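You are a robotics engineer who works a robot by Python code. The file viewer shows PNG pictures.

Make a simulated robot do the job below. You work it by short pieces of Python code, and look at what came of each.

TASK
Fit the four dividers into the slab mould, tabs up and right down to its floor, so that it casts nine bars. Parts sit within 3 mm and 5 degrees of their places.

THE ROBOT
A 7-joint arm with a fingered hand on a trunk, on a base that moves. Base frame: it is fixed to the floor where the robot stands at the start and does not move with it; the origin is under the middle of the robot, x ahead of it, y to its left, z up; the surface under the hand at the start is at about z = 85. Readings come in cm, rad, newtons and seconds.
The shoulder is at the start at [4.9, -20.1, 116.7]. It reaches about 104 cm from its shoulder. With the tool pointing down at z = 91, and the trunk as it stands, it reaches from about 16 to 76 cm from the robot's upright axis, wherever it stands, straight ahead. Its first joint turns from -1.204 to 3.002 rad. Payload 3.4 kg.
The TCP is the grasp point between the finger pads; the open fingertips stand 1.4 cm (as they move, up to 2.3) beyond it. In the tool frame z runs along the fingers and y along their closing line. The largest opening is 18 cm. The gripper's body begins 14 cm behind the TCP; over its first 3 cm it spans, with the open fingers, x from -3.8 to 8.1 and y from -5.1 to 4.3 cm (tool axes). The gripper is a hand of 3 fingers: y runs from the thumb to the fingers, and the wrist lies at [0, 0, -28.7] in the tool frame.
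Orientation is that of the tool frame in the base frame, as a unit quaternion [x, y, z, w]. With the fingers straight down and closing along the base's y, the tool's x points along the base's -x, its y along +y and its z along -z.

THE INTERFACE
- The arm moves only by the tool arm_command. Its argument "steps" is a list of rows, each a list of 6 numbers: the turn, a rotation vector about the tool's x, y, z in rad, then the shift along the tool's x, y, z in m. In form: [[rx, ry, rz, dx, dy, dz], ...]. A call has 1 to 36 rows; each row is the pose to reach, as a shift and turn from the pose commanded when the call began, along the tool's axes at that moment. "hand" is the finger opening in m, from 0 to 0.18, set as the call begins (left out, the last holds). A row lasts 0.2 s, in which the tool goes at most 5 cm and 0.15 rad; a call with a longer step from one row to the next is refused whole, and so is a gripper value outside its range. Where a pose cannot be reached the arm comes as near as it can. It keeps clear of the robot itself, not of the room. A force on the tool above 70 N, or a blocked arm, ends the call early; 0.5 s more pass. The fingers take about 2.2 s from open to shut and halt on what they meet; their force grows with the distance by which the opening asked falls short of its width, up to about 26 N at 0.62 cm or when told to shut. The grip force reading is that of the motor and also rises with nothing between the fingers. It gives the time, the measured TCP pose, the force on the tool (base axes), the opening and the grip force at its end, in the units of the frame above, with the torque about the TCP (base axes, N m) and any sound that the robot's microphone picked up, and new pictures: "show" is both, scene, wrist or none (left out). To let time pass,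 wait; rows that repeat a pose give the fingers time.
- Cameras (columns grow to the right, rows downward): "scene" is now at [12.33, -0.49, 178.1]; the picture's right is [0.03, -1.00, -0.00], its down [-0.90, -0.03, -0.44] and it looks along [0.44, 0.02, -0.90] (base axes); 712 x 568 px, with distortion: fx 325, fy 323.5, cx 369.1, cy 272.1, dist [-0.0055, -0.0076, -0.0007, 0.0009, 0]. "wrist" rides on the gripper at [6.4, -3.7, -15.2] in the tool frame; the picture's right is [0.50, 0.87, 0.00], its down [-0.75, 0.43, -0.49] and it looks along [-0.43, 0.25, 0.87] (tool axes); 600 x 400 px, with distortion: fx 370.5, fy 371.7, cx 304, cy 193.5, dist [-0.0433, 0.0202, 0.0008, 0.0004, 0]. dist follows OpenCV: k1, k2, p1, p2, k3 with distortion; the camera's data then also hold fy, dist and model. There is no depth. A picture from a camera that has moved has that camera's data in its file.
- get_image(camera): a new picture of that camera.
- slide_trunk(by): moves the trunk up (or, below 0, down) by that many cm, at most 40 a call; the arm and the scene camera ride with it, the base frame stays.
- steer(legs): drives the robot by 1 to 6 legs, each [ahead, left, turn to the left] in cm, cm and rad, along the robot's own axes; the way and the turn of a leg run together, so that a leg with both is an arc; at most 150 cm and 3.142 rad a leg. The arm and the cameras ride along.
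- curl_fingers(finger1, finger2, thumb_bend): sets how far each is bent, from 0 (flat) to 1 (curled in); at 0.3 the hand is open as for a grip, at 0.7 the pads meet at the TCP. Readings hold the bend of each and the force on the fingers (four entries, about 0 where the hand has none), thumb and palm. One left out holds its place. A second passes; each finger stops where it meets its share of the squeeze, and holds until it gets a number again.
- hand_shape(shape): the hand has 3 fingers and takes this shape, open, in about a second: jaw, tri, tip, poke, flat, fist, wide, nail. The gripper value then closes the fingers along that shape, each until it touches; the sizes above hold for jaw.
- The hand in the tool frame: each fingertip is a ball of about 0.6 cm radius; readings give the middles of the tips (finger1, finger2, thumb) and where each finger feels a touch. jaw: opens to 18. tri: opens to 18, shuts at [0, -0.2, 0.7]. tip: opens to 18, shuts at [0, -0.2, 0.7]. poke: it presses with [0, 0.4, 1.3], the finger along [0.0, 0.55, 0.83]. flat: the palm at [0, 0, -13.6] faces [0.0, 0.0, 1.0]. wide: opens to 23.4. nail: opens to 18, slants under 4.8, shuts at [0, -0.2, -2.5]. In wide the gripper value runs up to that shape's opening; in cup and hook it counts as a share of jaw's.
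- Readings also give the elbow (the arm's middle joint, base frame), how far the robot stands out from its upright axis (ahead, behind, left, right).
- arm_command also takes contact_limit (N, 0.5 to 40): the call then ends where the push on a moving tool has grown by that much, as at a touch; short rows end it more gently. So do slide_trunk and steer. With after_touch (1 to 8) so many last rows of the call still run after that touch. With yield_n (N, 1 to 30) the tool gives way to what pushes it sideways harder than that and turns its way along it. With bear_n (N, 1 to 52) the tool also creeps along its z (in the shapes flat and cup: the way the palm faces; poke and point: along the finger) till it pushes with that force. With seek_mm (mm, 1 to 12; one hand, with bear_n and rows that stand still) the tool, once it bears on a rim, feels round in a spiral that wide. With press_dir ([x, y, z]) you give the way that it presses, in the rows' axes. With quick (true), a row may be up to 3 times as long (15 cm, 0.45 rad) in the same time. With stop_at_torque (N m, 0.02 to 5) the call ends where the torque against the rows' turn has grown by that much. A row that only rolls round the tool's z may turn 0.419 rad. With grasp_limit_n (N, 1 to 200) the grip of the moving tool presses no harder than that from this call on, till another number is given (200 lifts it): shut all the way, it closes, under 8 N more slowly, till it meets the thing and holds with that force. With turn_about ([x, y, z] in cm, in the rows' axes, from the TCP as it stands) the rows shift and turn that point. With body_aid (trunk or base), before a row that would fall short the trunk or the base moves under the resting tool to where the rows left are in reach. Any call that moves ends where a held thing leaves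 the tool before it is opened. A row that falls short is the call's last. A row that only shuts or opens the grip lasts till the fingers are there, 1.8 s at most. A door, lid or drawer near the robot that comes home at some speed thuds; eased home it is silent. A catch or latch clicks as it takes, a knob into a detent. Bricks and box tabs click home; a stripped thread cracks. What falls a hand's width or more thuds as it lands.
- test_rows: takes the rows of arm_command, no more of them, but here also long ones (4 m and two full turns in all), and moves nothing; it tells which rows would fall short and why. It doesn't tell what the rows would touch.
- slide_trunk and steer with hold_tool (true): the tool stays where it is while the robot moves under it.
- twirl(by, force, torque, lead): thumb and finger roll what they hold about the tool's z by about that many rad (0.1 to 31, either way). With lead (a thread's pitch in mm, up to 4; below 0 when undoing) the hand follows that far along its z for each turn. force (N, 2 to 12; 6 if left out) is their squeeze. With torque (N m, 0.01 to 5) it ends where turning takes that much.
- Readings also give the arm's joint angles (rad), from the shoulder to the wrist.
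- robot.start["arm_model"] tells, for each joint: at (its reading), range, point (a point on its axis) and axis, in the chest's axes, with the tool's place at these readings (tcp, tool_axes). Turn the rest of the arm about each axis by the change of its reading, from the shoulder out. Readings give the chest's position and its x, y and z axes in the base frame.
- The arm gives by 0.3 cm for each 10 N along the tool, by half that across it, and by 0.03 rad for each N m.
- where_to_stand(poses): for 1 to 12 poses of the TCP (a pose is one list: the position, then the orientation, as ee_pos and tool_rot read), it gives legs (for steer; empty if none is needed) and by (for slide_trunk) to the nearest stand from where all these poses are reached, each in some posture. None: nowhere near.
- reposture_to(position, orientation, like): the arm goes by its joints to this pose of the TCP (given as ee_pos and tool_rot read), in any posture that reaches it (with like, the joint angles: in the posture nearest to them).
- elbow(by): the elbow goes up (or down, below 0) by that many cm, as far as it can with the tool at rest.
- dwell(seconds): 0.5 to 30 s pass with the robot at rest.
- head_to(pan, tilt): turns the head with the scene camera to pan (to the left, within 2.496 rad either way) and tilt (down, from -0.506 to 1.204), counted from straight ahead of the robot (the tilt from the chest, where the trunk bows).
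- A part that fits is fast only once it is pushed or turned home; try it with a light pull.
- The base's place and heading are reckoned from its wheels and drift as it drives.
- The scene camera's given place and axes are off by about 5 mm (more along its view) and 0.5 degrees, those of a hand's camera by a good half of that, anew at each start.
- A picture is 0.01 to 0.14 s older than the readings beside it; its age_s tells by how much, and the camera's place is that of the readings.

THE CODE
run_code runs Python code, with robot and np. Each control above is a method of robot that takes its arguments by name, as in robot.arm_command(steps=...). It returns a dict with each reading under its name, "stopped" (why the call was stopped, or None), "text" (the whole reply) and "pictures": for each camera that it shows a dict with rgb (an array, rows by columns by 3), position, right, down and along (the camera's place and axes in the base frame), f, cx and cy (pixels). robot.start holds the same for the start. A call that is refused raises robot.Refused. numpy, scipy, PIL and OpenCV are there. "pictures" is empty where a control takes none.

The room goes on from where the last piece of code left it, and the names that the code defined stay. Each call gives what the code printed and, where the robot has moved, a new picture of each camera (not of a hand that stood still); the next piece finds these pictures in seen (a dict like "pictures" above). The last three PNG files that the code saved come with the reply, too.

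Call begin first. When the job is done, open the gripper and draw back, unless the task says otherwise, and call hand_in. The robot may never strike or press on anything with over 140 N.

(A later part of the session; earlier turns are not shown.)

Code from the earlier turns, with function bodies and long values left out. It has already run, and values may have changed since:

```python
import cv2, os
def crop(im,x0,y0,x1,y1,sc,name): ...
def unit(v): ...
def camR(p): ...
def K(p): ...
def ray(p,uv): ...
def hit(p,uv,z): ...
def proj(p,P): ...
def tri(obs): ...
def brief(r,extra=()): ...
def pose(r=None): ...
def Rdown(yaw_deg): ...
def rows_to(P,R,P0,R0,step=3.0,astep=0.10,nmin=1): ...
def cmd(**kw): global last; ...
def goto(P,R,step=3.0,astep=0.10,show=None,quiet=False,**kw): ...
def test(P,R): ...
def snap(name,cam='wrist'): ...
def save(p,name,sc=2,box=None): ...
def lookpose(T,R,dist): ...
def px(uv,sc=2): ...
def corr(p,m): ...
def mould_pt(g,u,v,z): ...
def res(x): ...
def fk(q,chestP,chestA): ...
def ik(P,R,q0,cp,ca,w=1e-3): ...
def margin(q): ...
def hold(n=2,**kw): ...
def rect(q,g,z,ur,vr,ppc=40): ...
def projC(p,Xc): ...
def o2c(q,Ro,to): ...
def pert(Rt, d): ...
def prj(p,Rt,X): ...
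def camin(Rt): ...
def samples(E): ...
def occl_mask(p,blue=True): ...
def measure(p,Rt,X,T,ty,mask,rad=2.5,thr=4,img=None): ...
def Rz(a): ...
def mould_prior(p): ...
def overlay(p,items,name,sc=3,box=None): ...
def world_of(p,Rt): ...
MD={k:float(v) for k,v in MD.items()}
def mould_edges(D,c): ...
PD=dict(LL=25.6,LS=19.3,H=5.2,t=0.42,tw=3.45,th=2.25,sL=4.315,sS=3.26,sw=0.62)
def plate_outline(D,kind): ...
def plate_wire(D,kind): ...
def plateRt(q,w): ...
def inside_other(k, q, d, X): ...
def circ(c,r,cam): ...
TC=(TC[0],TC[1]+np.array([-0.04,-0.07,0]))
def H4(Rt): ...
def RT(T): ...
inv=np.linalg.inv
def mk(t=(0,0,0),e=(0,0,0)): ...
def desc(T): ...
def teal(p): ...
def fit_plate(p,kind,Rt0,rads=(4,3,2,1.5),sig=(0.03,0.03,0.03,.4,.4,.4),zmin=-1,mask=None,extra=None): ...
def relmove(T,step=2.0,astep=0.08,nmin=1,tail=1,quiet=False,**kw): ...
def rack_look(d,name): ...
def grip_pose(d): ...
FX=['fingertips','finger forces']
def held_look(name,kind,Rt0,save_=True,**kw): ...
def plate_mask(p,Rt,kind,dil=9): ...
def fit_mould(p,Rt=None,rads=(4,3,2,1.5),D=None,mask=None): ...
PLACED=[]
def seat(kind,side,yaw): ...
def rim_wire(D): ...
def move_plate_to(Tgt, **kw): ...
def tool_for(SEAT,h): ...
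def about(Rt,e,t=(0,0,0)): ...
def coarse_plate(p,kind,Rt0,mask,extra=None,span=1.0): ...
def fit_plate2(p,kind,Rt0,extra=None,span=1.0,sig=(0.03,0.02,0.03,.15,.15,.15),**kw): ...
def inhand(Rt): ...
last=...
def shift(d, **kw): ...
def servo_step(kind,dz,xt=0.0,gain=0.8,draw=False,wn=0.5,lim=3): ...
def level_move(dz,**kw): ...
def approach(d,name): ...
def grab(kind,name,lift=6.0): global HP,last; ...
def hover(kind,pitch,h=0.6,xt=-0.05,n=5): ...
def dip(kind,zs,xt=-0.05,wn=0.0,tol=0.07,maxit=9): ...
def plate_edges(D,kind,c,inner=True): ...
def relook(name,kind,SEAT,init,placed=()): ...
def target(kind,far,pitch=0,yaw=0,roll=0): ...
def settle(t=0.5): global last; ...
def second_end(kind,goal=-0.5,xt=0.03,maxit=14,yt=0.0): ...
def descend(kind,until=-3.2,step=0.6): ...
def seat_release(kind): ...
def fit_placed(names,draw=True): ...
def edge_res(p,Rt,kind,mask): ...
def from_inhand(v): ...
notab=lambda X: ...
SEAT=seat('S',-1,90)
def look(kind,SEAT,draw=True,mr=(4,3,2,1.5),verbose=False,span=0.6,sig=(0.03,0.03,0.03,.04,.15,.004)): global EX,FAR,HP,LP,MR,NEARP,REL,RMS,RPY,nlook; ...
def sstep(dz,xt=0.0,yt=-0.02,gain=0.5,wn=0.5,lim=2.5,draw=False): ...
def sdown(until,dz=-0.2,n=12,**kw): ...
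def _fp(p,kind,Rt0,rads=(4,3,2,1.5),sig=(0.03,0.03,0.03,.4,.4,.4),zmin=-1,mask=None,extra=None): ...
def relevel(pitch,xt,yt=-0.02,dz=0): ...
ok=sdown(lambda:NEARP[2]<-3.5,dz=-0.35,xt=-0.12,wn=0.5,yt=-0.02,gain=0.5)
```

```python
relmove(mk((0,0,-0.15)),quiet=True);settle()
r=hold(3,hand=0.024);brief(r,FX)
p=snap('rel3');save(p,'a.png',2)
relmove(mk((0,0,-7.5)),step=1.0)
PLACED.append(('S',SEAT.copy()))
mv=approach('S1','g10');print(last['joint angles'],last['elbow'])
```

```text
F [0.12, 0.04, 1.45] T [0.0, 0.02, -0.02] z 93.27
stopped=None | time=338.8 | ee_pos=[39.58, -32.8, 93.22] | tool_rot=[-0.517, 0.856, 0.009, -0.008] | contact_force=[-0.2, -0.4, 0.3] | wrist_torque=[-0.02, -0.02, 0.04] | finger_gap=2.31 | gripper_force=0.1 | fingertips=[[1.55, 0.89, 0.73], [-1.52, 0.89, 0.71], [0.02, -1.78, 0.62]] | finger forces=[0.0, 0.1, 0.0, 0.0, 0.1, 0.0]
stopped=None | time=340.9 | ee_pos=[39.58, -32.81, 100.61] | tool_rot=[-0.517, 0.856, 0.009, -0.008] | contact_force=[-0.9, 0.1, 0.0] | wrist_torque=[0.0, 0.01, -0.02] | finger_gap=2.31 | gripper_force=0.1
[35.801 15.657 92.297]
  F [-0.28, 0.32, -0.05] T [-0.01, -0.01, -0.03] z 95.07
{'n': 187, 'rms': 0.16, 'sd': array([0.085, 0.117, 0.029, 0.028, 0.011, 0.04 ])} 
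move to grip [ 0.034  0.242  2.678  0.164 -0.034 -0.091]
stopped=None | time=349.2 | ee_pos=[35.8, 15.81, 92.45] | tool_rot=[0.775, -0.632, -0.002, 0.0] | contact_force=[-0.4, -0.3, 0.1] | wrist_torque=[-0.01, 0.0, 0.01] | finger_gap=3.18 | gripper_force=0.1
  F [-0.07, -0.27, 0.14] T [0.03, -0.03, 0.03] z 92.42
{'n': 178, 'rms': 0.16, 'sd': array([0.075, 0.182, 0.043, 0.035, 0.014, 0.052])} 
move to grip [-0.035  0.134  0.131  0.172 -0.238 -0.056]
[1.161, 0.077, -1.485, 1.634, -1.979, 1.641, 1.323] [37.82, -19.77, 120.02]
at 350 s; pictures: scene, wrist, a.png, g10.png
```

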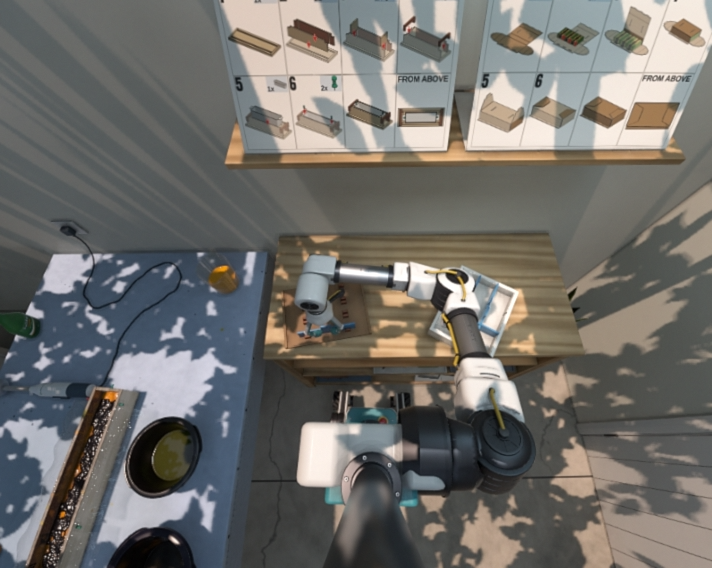

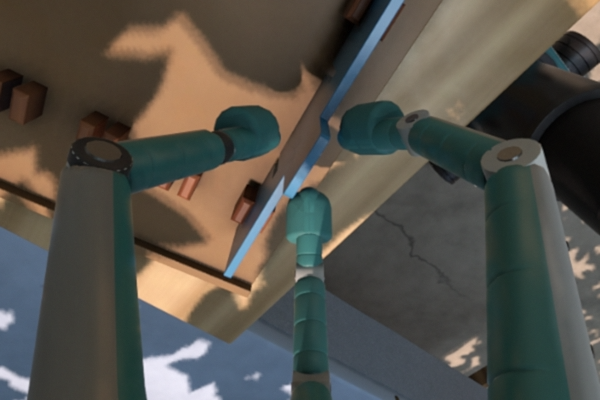

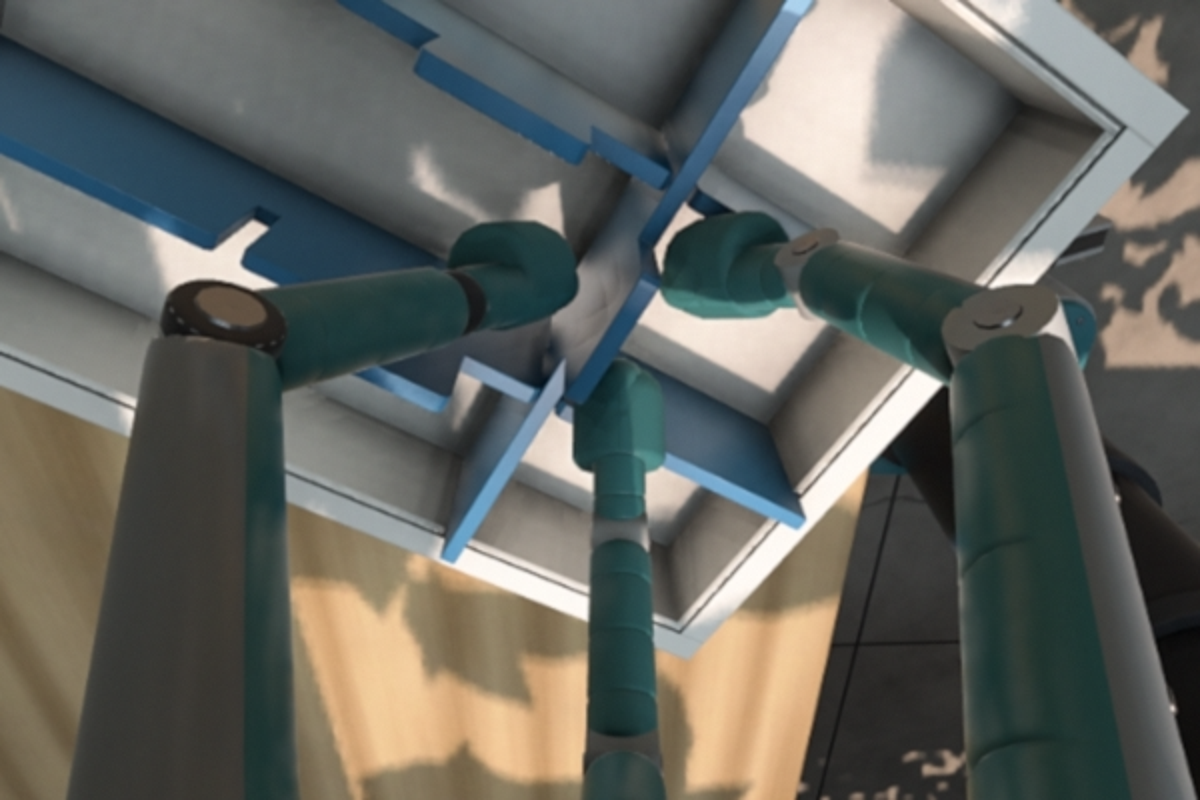

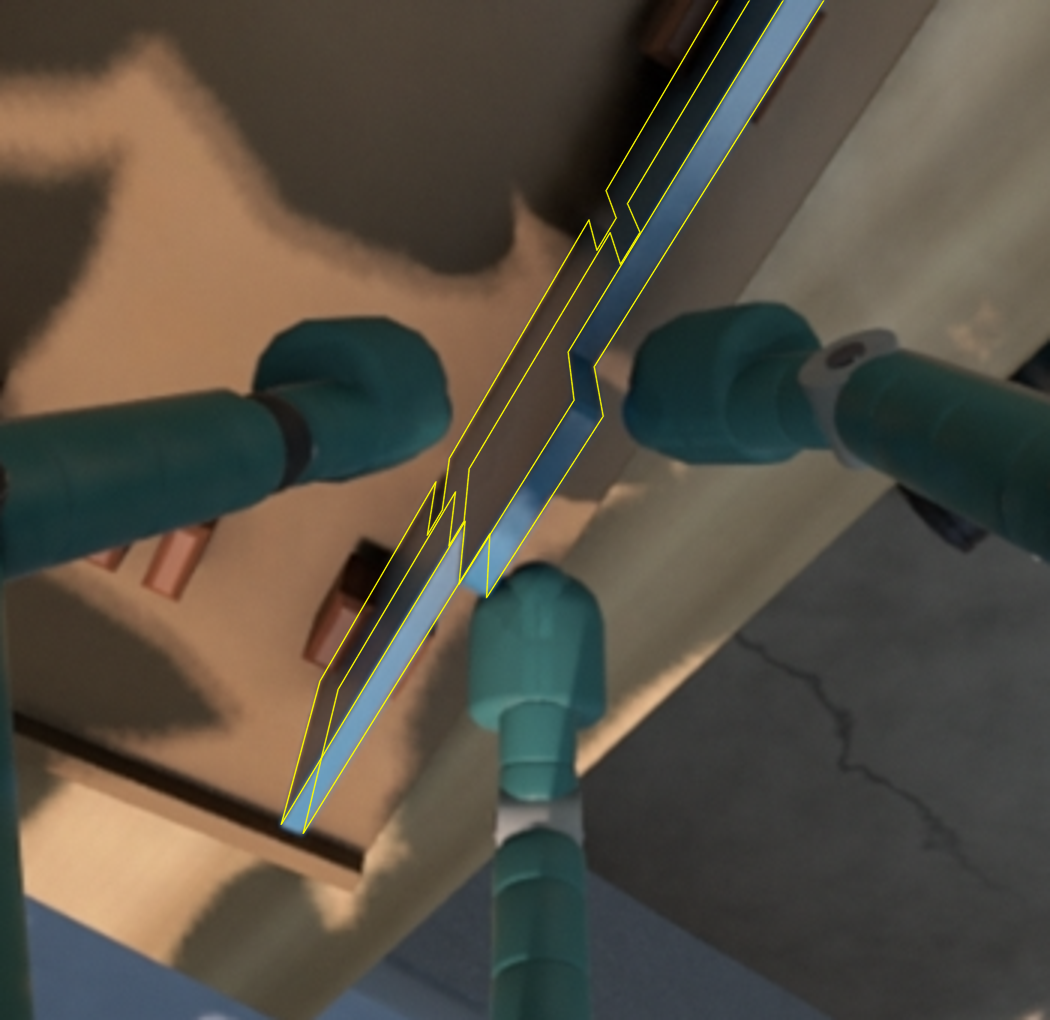

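```python
grab('S','g11',lift=7.5)
Ti=inv(H4(TC));o=Ti[:3,3]
for uv in((300,148),(275,147),(262,150),(245,158),(200,165),(132,166)):
    x=cv2.undistortPoints(np.array([[uv]],float),K(LP),np.array(LP['dist'],float))[0,0];d=Ti[:3,:3]@[x[0],x[1],1];print(uv,o+d*(-o[0]/d[0]))
```

```text
stopped=None | time=352.9 | ee_pos=[35.72, 15.67, 92.42] | tool_rot=[0.775, -0.632, -0.002, -0.001] | contact_force=[-0.9, 0.7, -0.2] | wrist_torque=[-0.02, 0.0, -0.02] | finger_gap=0.92 | gripper_force=25.8 | fingertips=[[0.44, 0.41, 0.47], [-0.22, 0.27, 0.52], [0.05, -0.67, 0.46]] | finger forces=[0.0, 0.1, 0.0, 0.0, 24.3, 0.0]
stopped=None | time=354.5 | ee_pos=[35.81, 15.8, 94.64] | tool_rot=[0.775, -0.632, -0.002, 0.0] | contact_force=[0.0, 0.4, -0.8] | wrist_torque=[-0.03, 0.03, -0.05] | finger_gap=0.92 | gripper_force=26.5
stopped=None | time=356.6 | ee_pos=[35.9, 15.85, 102.0] | tool_rot=[0.775, -0.632, -0.002, -0.001] | contact_force=[-0.2, -0.1, -0.5] | wrist_torque=[-0.04, 0.02, 0.0] | finger_gap=0.92 | gripper_force=25.9
  F [-0.04, -0.02, -0.57] T [0.03, -0.01, -0.01] z 102.0
[ 0.032  0.144  0.01   0.513  0.08  -0.671] {'n': 229, 'rms': 0.21}
(300, 148) [ 0.    -0.477  1.575]
(275, 147) [ 0.    -1.754  0.174]
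(262, 150) [ 0.    -2.299 -0.805]
(245, 158) [ 0.    -2.871 -2.256]
(200, 165) [ 0.    -4.204 -4.281]
(132, 166) [ 0.    -5.802 -6.017]
at 358 s; pictures: scene, wrist, g11.png
```

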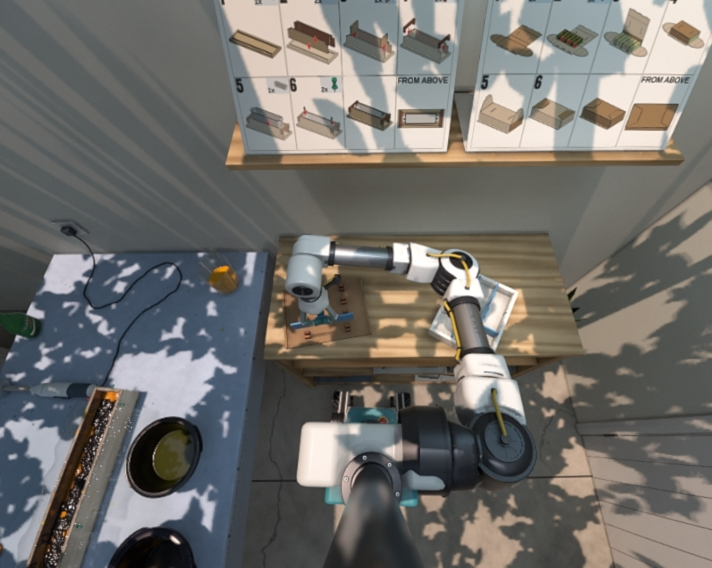

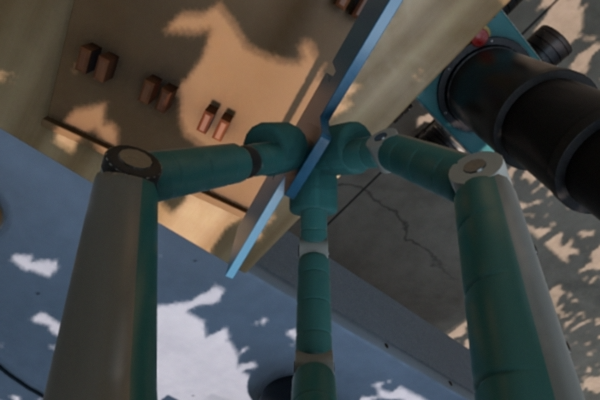

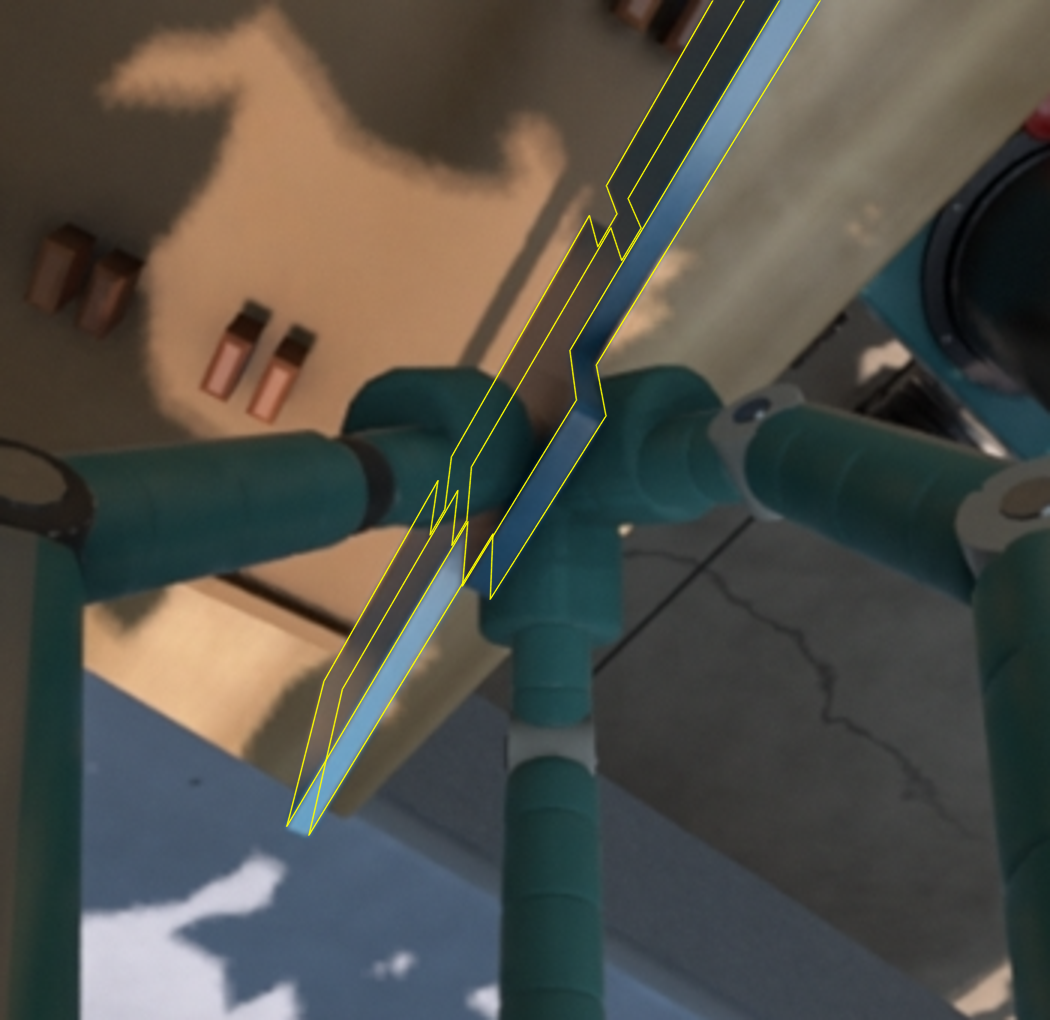

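```python
G=np.array([43.48,-34.88,np.radians(-28.25)]);ZR=90.62
ANCH=[0.06,-0.1];HP=from_inhand([0.06,.13,-.1,0.5,0.2,-0.67])
SEAT=seat('S',1,-90)
P,R=tool_for(SEAT,MD['H']+4.5);print(P,R.as_quat())
goto([42,-10,102.6],Rdown(120),step=2,quiet=True)
test([P[0],P[1],102.6],R)
goto([45,-28,102.6],Rdown(185),step=2,astep=0.06)
goto([P[0],P[1],102.4],R,step=2,astep=0.06);settle(1);print(last['joint angles'],last['elbow'])
look('S',SEAT,span=1.0,verbose=True)
overlay(LP,[(MR,rim_wire(MD),(255,0,0)),(HP,plate_wire(PD,'S'),(255,255,0))]+[(RT(H4(MR)@T2),plate_wire(PD,k2),(0,255,0)) for k2,T2 in PLACED],'look.png',2)
```

```text
[ 47.382 -37.042 102.019] [0.861 0.508 0.001 0.005]
every row is in reach
fingertips at the last pose, as now bent (base frame): [[48.0, -37.0, 102.1], [47.7, -37.6, 102.2], [46.9, -36.8, 102.1]]
stopped=None | time=365.2 | ee_pos=[45.07, -28.11, 102.73] | tool_rot=[0.999, 0.044, 0.0, 0.001] | contact_force=[0.0, -0.1, -0.2] | wrist_torque=[-0.02, -0.01, 0.0] | finger_gap=0.92 | gripper_force=26.0
stopped=None | time=369.3 | ee_pos=[47.56, -37.04, 102.22] | tool_rot=[0.862, 0.507, 0.003, 0.006] | contact_force=[0.1, -0.5, -0.8] | wrist_torque=[0.0, 0.02, 0.03] | finger_gap=0.92 | gripper_force=26.1
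  F [0.1, 0.02, -0.51] T [-0.01, 0.01, 0.01] z 102.25
[1.368, 1.248, -1.41, 1.733, -1.655, 1.545, -2.155] [17.14, -55.61, 132.37]
plate {'n': 233, 'rms': 0.15} 
mould {'n': 199, 'rms': 0.15, 'sd': array([0.055, 0.051, 0.02 , 0.008, 0.006, 0.006])} [ 43.287 -34.83   90.56 ] [-28.257   0.037   0.04 ]
  hand [ 0.07  0.12 -0.1   0.58  0.27 -1.07] | far [-0.23  0.11  4.68] near [-0.23 -0.01  4.69] rpy [-0.18  0.06  0.34] | rms 0.15 0.15 mould [ 43.29 -34.83  90.56] -28.26
at 370 s; pictures: scene, wrist, look.png
```

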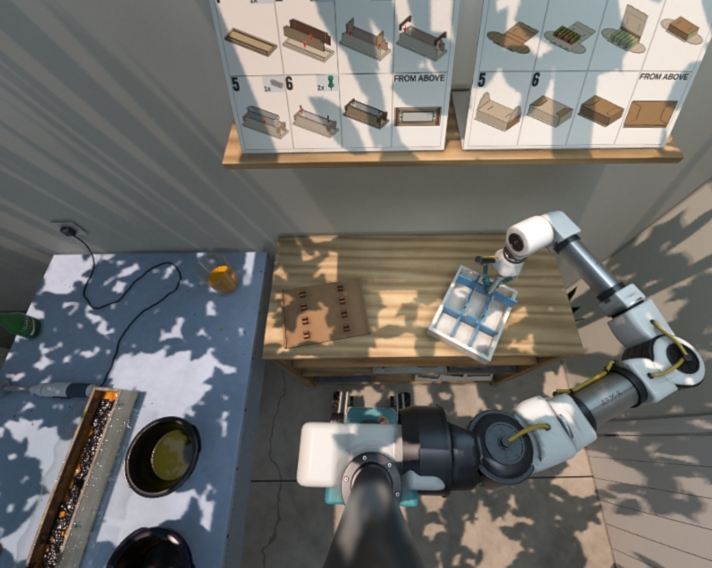

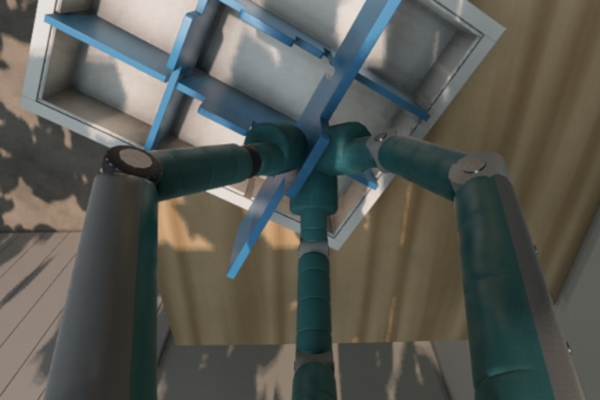

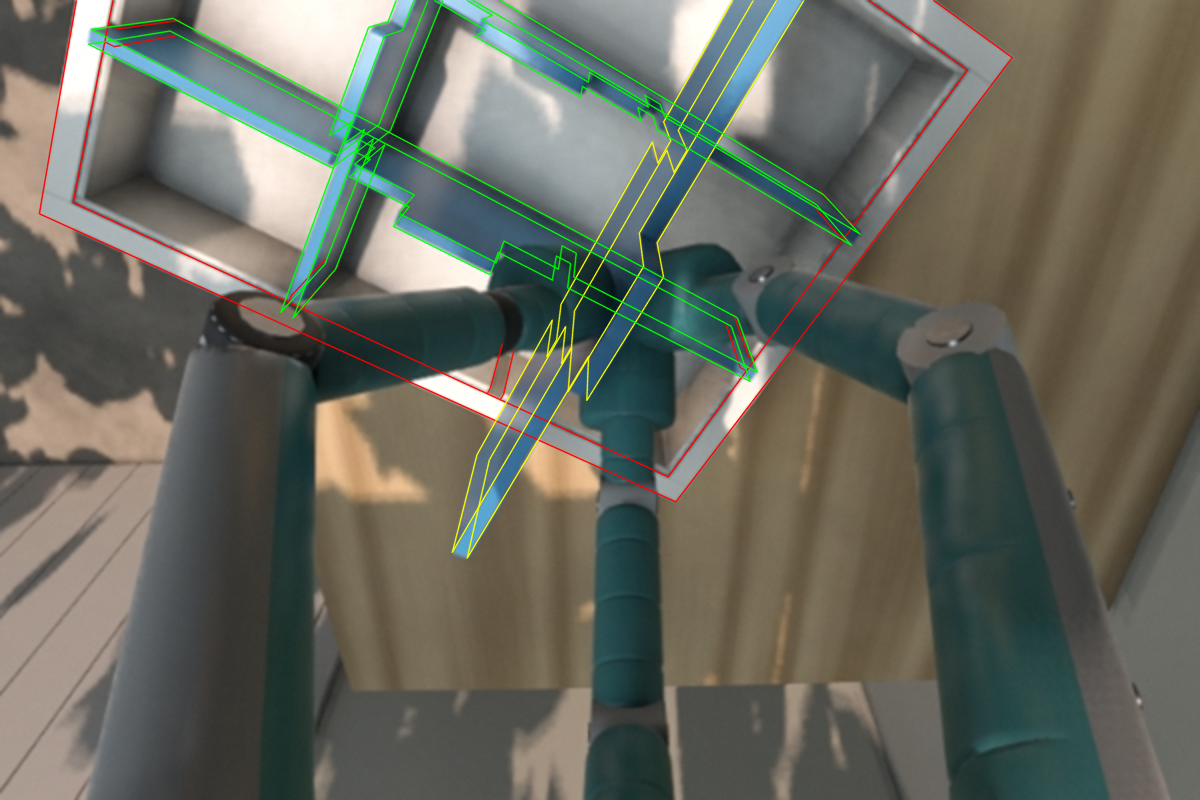

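```python
move_plate_to(target('S',(0.9,1.2,1.7),0),step=0.7,quiet=True);settle();look('S',SEAT,draw=False)
r=shift((0,0,-1.2),contact_limit=2.5,step=0.1);print(r['stopped']);settle();look('S',SEAT,draw=False)
r=hold(6,bear_n=3);brief(r,['mean force']);look('S',SEAT)
```

```text
move [-1.1    1.124  2.997 -0.179 -0.055  0.345]
  F [0.2, 0.11, -0.33] T [0.01, -0.02, 0.01] z 99.14
  hand [ 0.07  0.12 -0.1   0.59  0.29 -1.1 ] | far [1.09 1.15 1.63] near [1.09 0.99 1.71] rpy [-0.05  0.24  0.46] | rms 0.15 0.15 mould [ 43.49 -34.85  90.62] -28.36
stopped in row 12: the force on the tool changed by as much as was asked; the commanded pose now lies on the row's line, as far along as the tool got
  F [-0.09, 0.04, -0.29] T [-0.01, -0.05, -0.01] z 98.5
  hand [-0.04  0.12 -0.1   0.34  0.69 -1.35] | far [0.99 1.29 0.86] near [0.99 1.04 1.08] rpy [0.26 0.65 0.74] | rms 0.16 0.15 mould [ 43.4  -34.82  90.63] -28.36
stopped=None | time=377.0 | ee_pos=[47.93, -38.78, 98.49] | tool_rot=[0.862, 0.507, 0.001, 0.003] | contact_force=[0.7, 1.2, 1.4] | wrist_torque=[-0.02, 0.0, 0.02] | finger_gap=0.92 | gripper_force=26.3 | mean force=[-0.01, -0.28, 2.15]
  hand [-0.02  0.13 -0.1   0.56  0.51 -1.39] | far [1.01 1.28 0.88] near [1.02 1.02 1.04] rpy [0.03 0.48 0.78] | rms 0.15 0.15 mould [ 43.42 -34.81  90.63] -28.35
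at 377 s; pictures: scene, wrist, look.png
```

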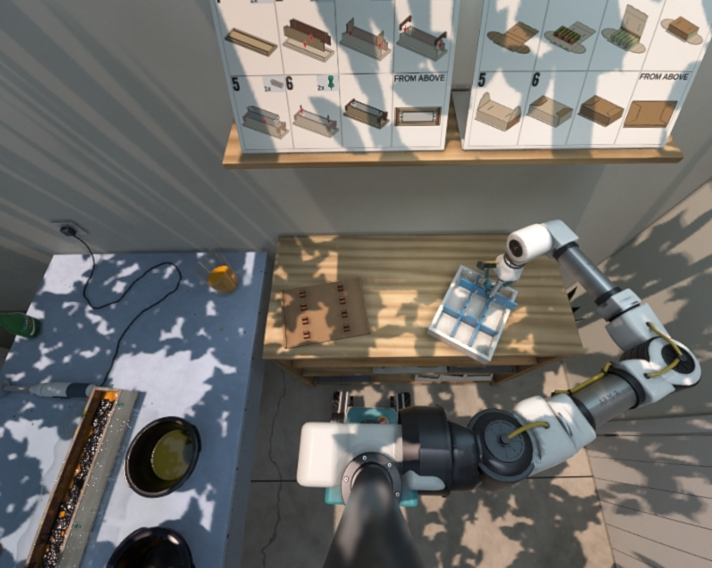

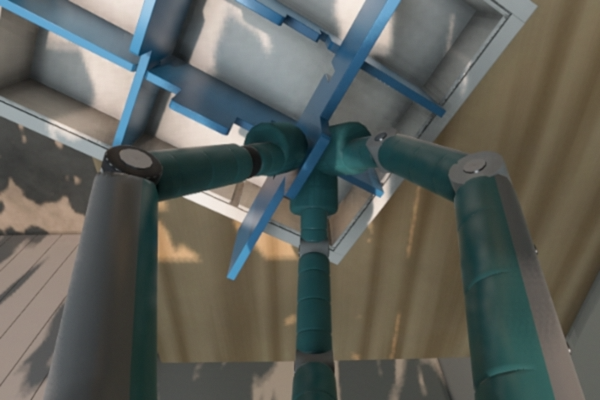

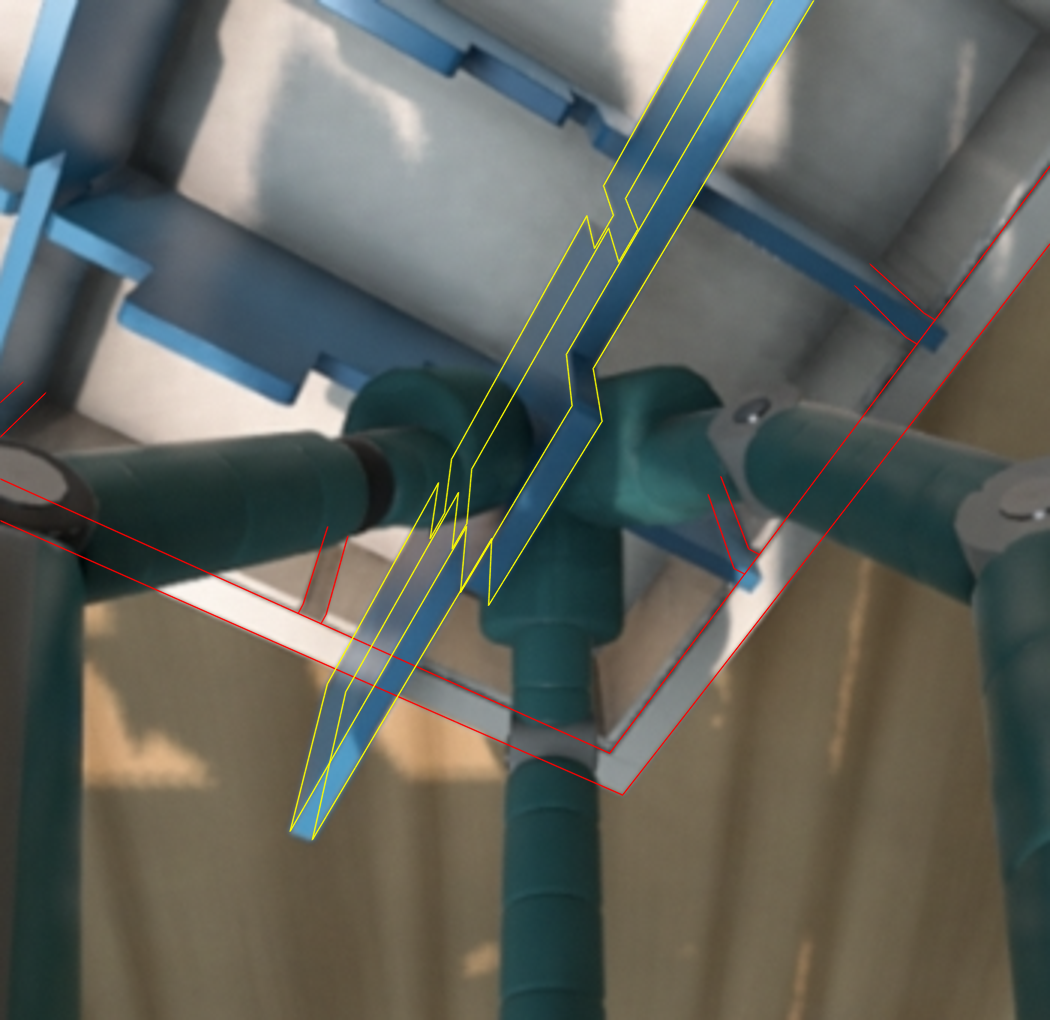

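```python
import functools
_look=look
def look(kind,SEAT,**kw):
    kw.setdefault('sig',(0.03,0.03,0.03,.006,.15,.004));return _look(kind,SEAT,**kw)
ANCH=[0.055,-0.1]
look('S',SEAT,draw=False)
shift((0,0,0.8),step=0.4);settle();look('S',SEAT,draw=False)
move_plate_to(target('S',(-0.12,0.02,1.35),1.3,0.0),step=0.4,quiet=True);settle();look('S',SEAT,draw=False)
for i in range(4):
    if abs(RPY[2])<0.29: break
    relmove(mk(e=(0,0,np.sign(RPY[2])*0.2)),quiet=True);settle();look('S',SEAT,draw=False)
for i in range(4):
    e=(FAR+NEARP)/2
    if abs(e[1]-0.02)<0.05 and abs(e[0]+0.1)<0.08: break
    sstep(0,xt=-0.1,yt=0.02,gain=0.6)
look('S',SEAT);
```

```text
hand [ 0.05  0.12 -0.1   0.56  0.09 -1.32] | far [1.   1.27 0.95] near [1.   1.03 0.97] rpy [0.03 0.06 0.7 ] | rms 0.15 0.15 mould [ 43.42 -34.81  90.63] -28.36
  F [-0.33, -0.01, -0.17] T [0.01, 0.02, 0.01] z 99.3
  hand [ 0.06  0.12 -0.1   0.57  0.07 -1.19] | far [0.99 1.28 1.74] near [0.99 1.1  1.74] rpy [-0.06 -0.    0.54] | rms 0.15 0.15 mould [ 43.34 -34.99  90.57] -28.34
move [ 0.934 -1.187  0.164 -0.041  1.298  0.551]
  F [0.33, 0.0, -0.5] T [0.01, 0.04, 0.03] z 99.11
  hand [ 0.06  0.12 -0.1   0.58  0.13 -1.21] | far [-0.04  0.06  1.34] near [-0.04  0.22  1.71] rpy [ 0.39  1.08 -0.47] | rms 0.15 0.15 mould [ 43.47 -34.86  90.52] -28.26
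  F [-0.25, -0.1, -0.54] T [0.0, 0.0, -0.01] z 99.03
  hand [ 0.06  0.12 -0.1   0.58  0.12 -1.22] | far [-0.11  0.09  1.28] near [-0.1   0.08  1.66] rpy [0.32 1.12 0.03] | rms 0.15 0.15 mould [ 43.42 -34.88  90.57] -28.27
shift [ 0.   -0.04  0.  ]  F [-0.45, -0.38, -0.34] T [-0.01, -0.01, -0.02] z 99.07
  hand [ 0.06  0.12 -0.1   0.57  0.15 -1.22] | far [-0.09  0.12  1.32] near [-0.09  0.11  1.71] rpy [0.33 1.16 0.04] | rms 0.15 0.14 mould [ 43.42 -34.88  90.57] -28.27
shift [-0.01 -0.06  0.  ]  F [-0.16, -0.1, -0.33] T [0.0, -0.02, 0.01] z 99.13
  hand [ 0.06  0.12 -0.1   0.58  0.14 -1.22] | far [-0.1   0.    1.36] near [-0.1  -0.01  1.74] rpy [0.3  1.12 0.02] | rms 0.15 0.14 mould [ 43.46 -34.91  90.6 ] -28.22
  hand [ 0.06  0.12 -0.1   0.58  0.14 -1.22] | far [-0.11 -0.    1.36] near [-0.1  -0.01  1.75] rpy [0.31 1.13 0.03] | rms 0.15 0.14 mould [ 43.46 -34.91  90.6 ] -28.23
at 384 s; pictures: scene, wrist, look.png
```

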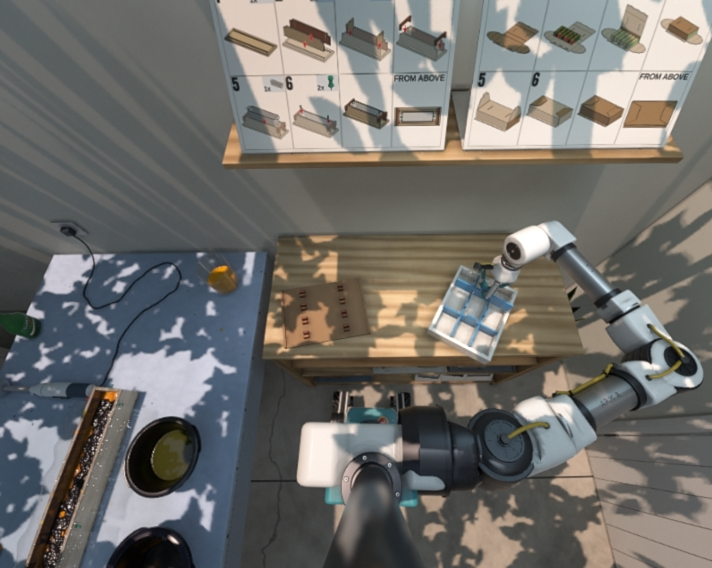

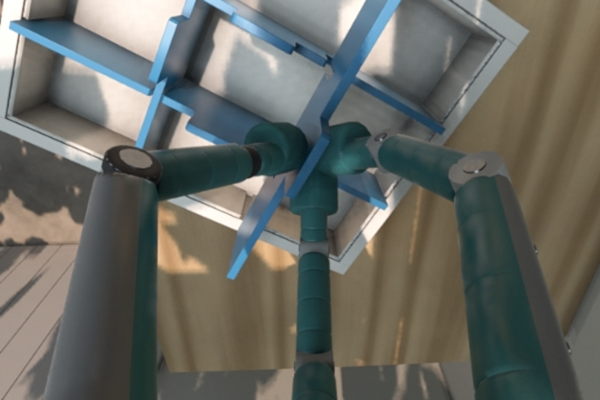

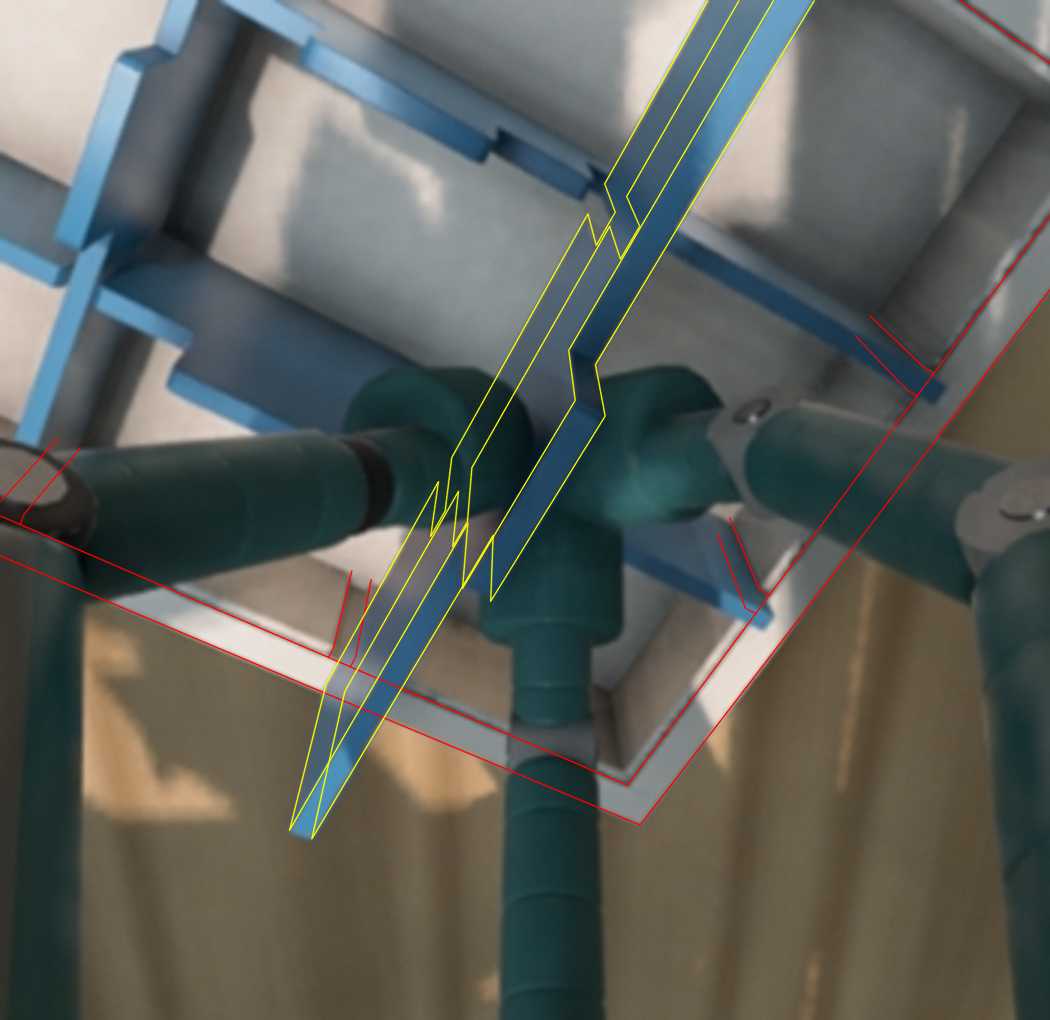

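```python
ok=sdown(lambda:FAR[2]<0.25,dz=-0.2,xt=-0.13,yt=0.02,gain=0.4);print(ok)
if ok: print(sdown(lambda:FAR[2]<-0.18,dz=-0.13,xt=-0.15,wn=0.1,yt=0.01,gain=0.35))
look('S',SEAT);
```

```text
shift [-0.01  0.01 -0.2 ]  F [0.31, 0.04, -0.03] T [0.02, -0.04, 0.01] z 98.83
  hand [ 0.06  0.12 -0.1   0.58  0.16 -1.23] | far [-0.09  0.03  1.1 ] near [-0.09  0.02  1.47] rpy [0.3  1.12 0.04] | rms 0.15 0.14 mould [ 43.39 -34.89  90.56] -28.29
shift [-0.02 -0.   -0.2 ]  F [0.07, 0.04, -0.51] T [0.03, 0.02, 0.01] z 98.67
  hand [ 0.06  0.12 -0.1   0.6   0.13 -1.22] | far [-0.11  0.02  0.89] near [-0.1   0.01  1.27] rpy [0.32 1.12 0.04] | rms 0.15 0.14 mould [ 43.42 -35.    90.64] -28.22
shift [-0.01  0.   -0.2 ]  F [-0.05, -0.22, -0.53] T [0.05, 0.0, 0.0] z 98.43
  hand [ 0.06  0.12 -0.1   0.61  0.1  -1.21] | far [-0.03 -0.05  0.73] near [-0.02 -0.06  1.11] rpy [0.31 1.12 0.04] | rms 0.16 0.14 mould [ 43.4  -34.73  90.59] -28.26
shift [-0.04  0.03 -0.2 ]  F [0.0, 0.22, -0.31] T [0.05, -0.04, 0.01] z 98.19
  hand [ 0.06  0.12 -0.1   0.61  0.09 -1.21] | far [-0.15  0.01  0.57] near [-0.14  0.    0.94] rpy [0.3  1.09 0.04] | rms 0.15 0.14 mould [ 43.57 -34.92  90.6 ] -28.26
shift [ 0.01  0.   -0.2 ]  F [-0.04, -0.35, -0.43] T [0.02, -0.02, -0.01] z 98.01
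  hand [ 0.06  0.12 -0.1   0.6   0.12 -1.23] | far [-0.13  0.03  0.3 ] near [-0.13  0.02  0.67] rpy [0.29 1.11 0.04] | rms 0.15 0.15 mould [ 43.47 -34.87  90.52] -28.27
shift [ 0.  -0.  -0.2]  F [-0.19, -0.36, -0.46] T [0.0, 0.01, -0.04] z 97.83
  hand [ 0.06  0.12 -0.1   0.63  0.05 -1.23] | far [-0.17  0.01  0.07] near [-0.17 -0.01  0.45] rpy [0.31 1.1  0.08] | rms 0.15 0.14 mould [ 43.41 -34.94  90.56] -28.24
True
shift [ 0.01 -0.   -0.13]  F [-0.14, -0.11, -0.12] T [-0.01, -0.01, -0.02] z 97.73
  hand [ 0.06  0.12 -0.1   0.63  0.05 -1.22] | far [-0.24 -0.01 -0.07] near [-0.23 -0.03  0.28] rpy [0.26 1.05 0.05] | rms 0.15 0.15 mould [ 43.46 -34.98  90.66] -28.27
shift [ 0.03  0.01 -0.13]  F [0.04, 0.01, -0.44] T [0.0, -0.02, 0.01] z 97.7
  hand [ 0.05  0.12 -0.1   0.63  0.06 -1.23] | far [-0.21  0.03 -0.11] near [-0.21  0.01  0.25] rpy [0.28 1.07 0.07] | rms 0.15 0.15 mould [ 43.47 -34.99  90.66] -28.28
shift [ 0.02 -0.01 -0.13]  F [-0.13, 0.02, -0.22] T [0.0, 0.02, 0.0] z 97.55
  hand [ 0.06  0.12 -0.1   0.63  0.09 -1.23] | far [-0.25  0.04 -0.24] near [-0.24  0.01  0.14] rpy [0.31 1.12 0.08] | rms 0.15 0.14 mould [ 43.43 -34.88  90.64] -28.26
True
  hand [ 0.06  0.12 -0.1   0.63  0.1  -1.24] | far [-0.25  0.04 -0.24] near [-0.24  0.01  0.15] rpy [0.3  1.14 0.09] | rms 0.15 0.15 mould [ 43.43 -34.88  90.64] -28.26
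at 395 s; pictures: scene, wrist, look.png
```

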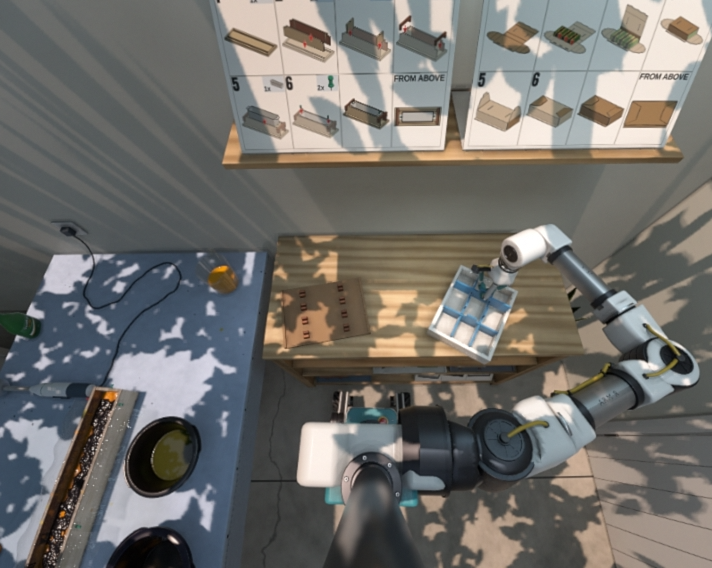

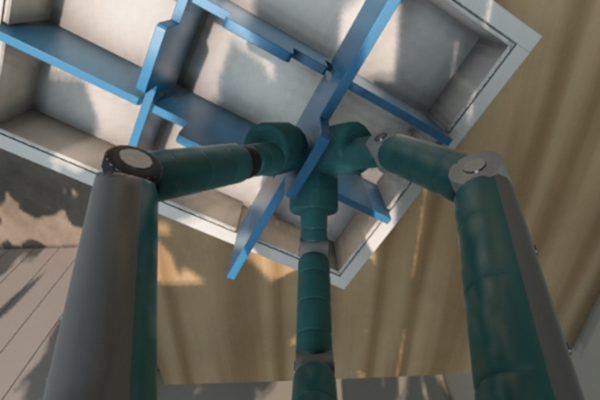

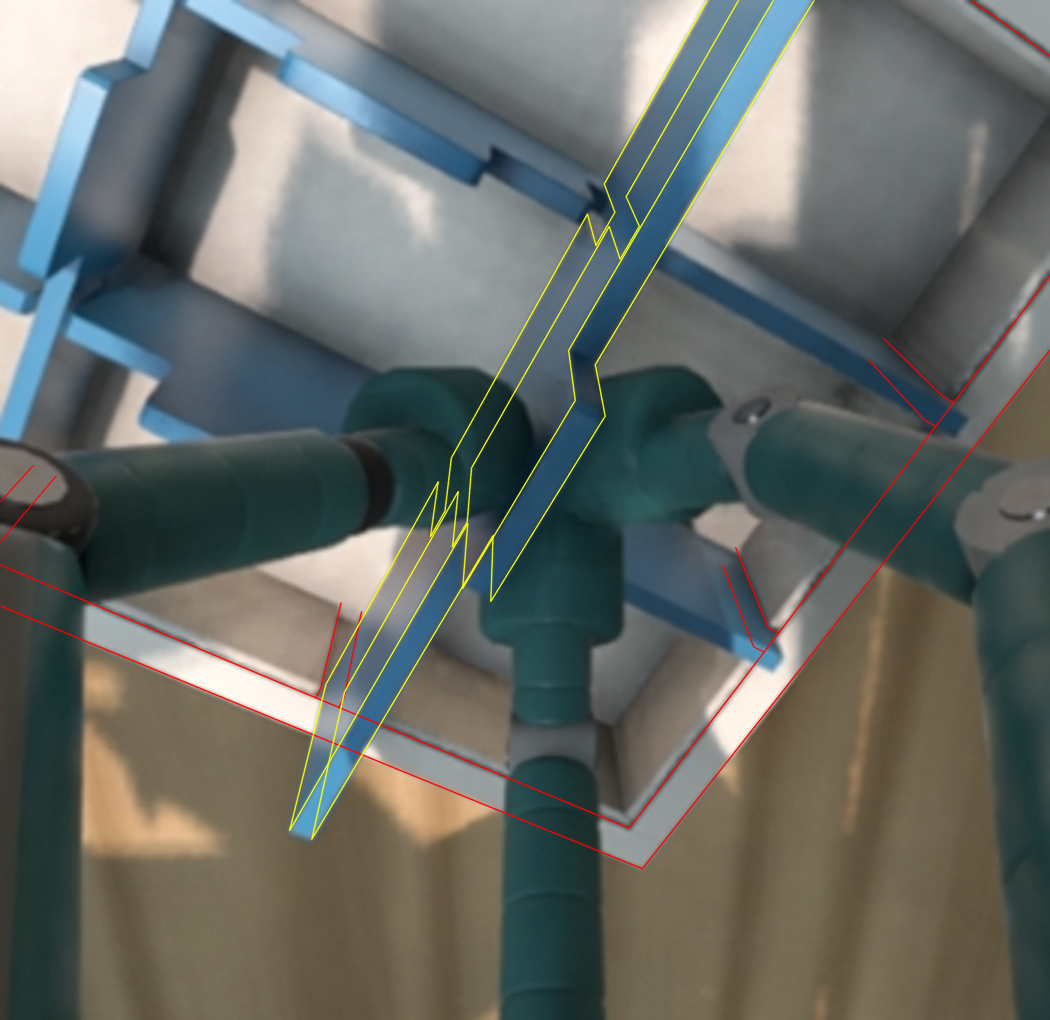

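```python
for i in range(8):
    if inhand(HP)[4]>0.33 or FAR[0]>0.06: break
    shift((0.06,(0.015-FAR[1])*0.3,0));settle();look('S',SEAT,draw=False)
XL=FAR[0];print('limit',XL)
```

```text
F [-0.36, 0.44, -0.38] T [-0.01, 0.0, 0.0] z 97.54
  hand [ 0.06  0.12 -0.1   0.61  0.1  -1.24] | far [-0.18 -0.03 -0.29] near [-0.17 -0.05  0.08] rpy [0.29 1.09 0.06] | rms 0.15 0.15 mould [ 43.41 -34.95  90.57] -28.28
  F [0.17, 0.09, -0.56] T [-0.02, 0.01, 0.02] z 97.58
  hand [ 0.06  0.12 -0.1   0.62  0.09 -1.23] | far [-0.16 -0.01 -0.24] near [-0.16 -0.03  0.13] rpy [0.28 1.08 0.05] | rms 0.15 0.15 mould [ 43.42 -34.96  90.58] -28.27
  F [-0.08, 0.36, -0.32] T [0.03, 0.0, 0.01] z 97.52
  hand [ 0.06  0.12 -0.1   0.63  0.3  -1.17] | far [-0.   -0.02 -0.29] near [ 0.   -0.02  0.16] rpy [0.29 1.34 0.01] | rms 0.15 0.15 mould [ 43.36 -34.97  90.6 ] -28.31
  F [0.45, 0.28, -0.76] T [0.0, -0.05, 0.01] z 97.52
  hand [ 0.06  0.12 -0.1   0.63  0.32 -1.18] | far [-0.01 -0.02 -0.29] near [ 0.   -0.02  0.17] rpy [0.29 1.36 0.01] | rms 0.15 0.14 mould [ 43.36 -34.97  90.59] -28.31
  F [0.08, 0.33, -0.51] T [0.02, -0.06, 0.01] z 97.48
  hand [ 0.06  0.12 -0.1   0.67  1.68 -1.15] | far [-0.03 -0.03 -0.52] near [-0.01 -0.02  0.4 ] rpy [ 0.23  2.7  -0.03] | rms 0.15 0.15 mould [ 43.42 -34.9   90.65] -28.22
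limit -0.031736245694693466
at 401 s; pictures: scene, wrist
```

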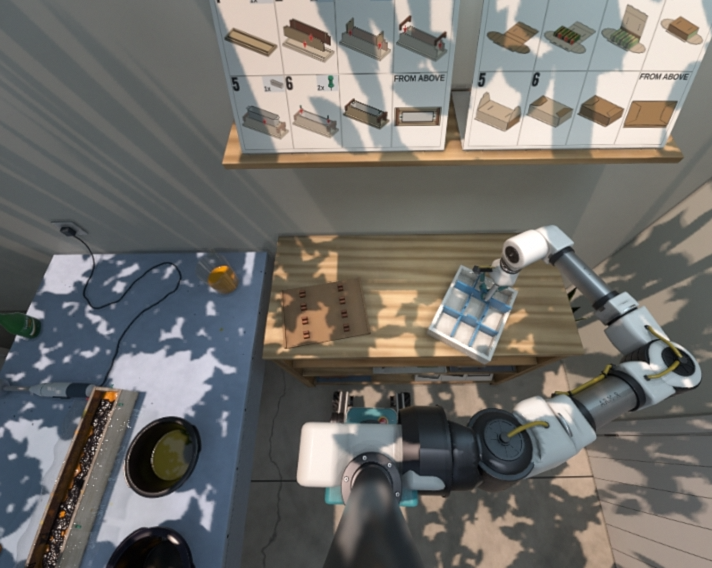

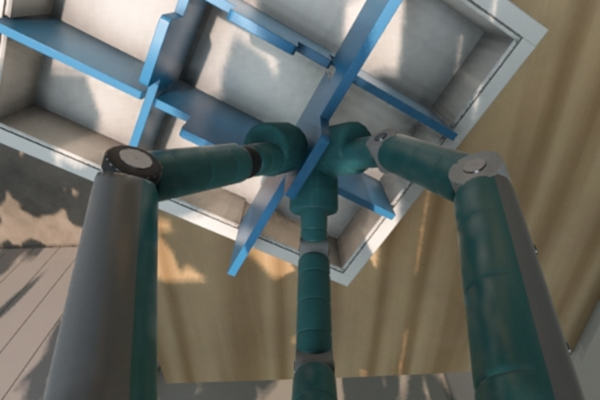

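```python
shift((-0.12,0.02,0));settle();look('S',SEAT,draw=False)
for i in range(3):
    if inhand(HP)[4]<0.8 or FAR[0]<-0.05: break
    shift((-0.04,0,0));settle();look('S',SEAT,draw=False)
print(sdown(lambda:NEARP[2]<-0.55,dz=-0.15,xt=-0.05,wn=0.7,yt=0.01,gain=0.4));look('S',SEAT);
```

```text
F [-0.04, -0.08, -0.51] T [-0.01, 0.0, 0.01] z 97.5
  hand [ 0.06  0.12 -0.1   0.66  0.71 -1.26] | far [-0.02  0.07 -0.33] near [-0.01  0.04  0.25] rpy [0.26 1.72 0.09] | rms 0.14 0.15 mould [ 43.43 -34.9   90.62] -28.19
shift [-0.02 -0.02 -0.15]  F [-0.25, 0.19, -0.47] T [0.01, 0.01, 0.0] z 97.47
  hand [ 0.06  0.12 -0.1   0.66  0.72 -1.26] | far [-0.06  0.04 -0.45] near [-0.05 -0.    0.15] rpy [0.3  1.77 0.13] | rms 0.15 0.15 mould [ 43.44 -34.97  90.66] -28.32
shift [ 0.    0.   -0.15]  F [-0.2, -0.3, -0.41] T [0.0, 0.01, 0.0] z 97.4
  hand [ 0.06  0.12 -0.1   0.66  0.71 -1.26] | far [-0.05  0.05 -0.59] near [-0.04  0.02 -0.02] rpy [0.24 1.7  0.08] | rms 0.15 0.15 mould [ 43.53 -34.9   90.66] -28.26
shift [-0.   -0.01 -0.15]  F [0.16, -0.27, 0.13] T [0.02, 0.01, 0.0] z 97.07
  hand [ 0.06  0.12 -0.1   0.65  1.01 -1.3 ] | far [-0.02 -0.01 -0.82] near [-0.01 -0.06 -0.11] rpy [0.31 2.08 0.16] | rms 0.15 0.15 mould [ 43.52 -34.96  90.61] -28.32
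shift [-0.01  0.02 -0.15]  F [0.37, 0.26, -0.08] T [0.0, -0.01, -0.03] z 96.91
  hand [ 0.06  0.12 -0.1   0.66  1.14 -1.22] | far [-0.04 -0.   -0.99] near [-0.03 -0.02 -0.26] rpy [0.25 2.16 0.06] | rms 0.15 0.15 mould [ 43.49 -34.96  90.47] -28.32
shift [-0.01  0.01 -0.15]  F [0.25, 0.0, -0.51] T [-0.05, -0.02, -0.01] z 96.72
  hand [ 0.06  0.12 -0.1   0.65  0.62 -1.27] | far [-0.13  0.05 -1.12] near [-0.12  0.   -0.56] rpy [0.31 1.66 0.14] | rms 0.14 0.15 mould [ 43.46 -34.99  90.58] -28.32
True
  hand [ 0.06  0.12 -0.1   0.64  0.63 -1.27] | far [-0.13  0.05 -1.13] near [-0.12  0.   -0.56] rpy [0.32 1.68 0.13] | rms 0.14 0.14 mould [ 43.46 -34.99  90.58] -28.32
at 407 s; pictures: scene, wrist, look.png
```

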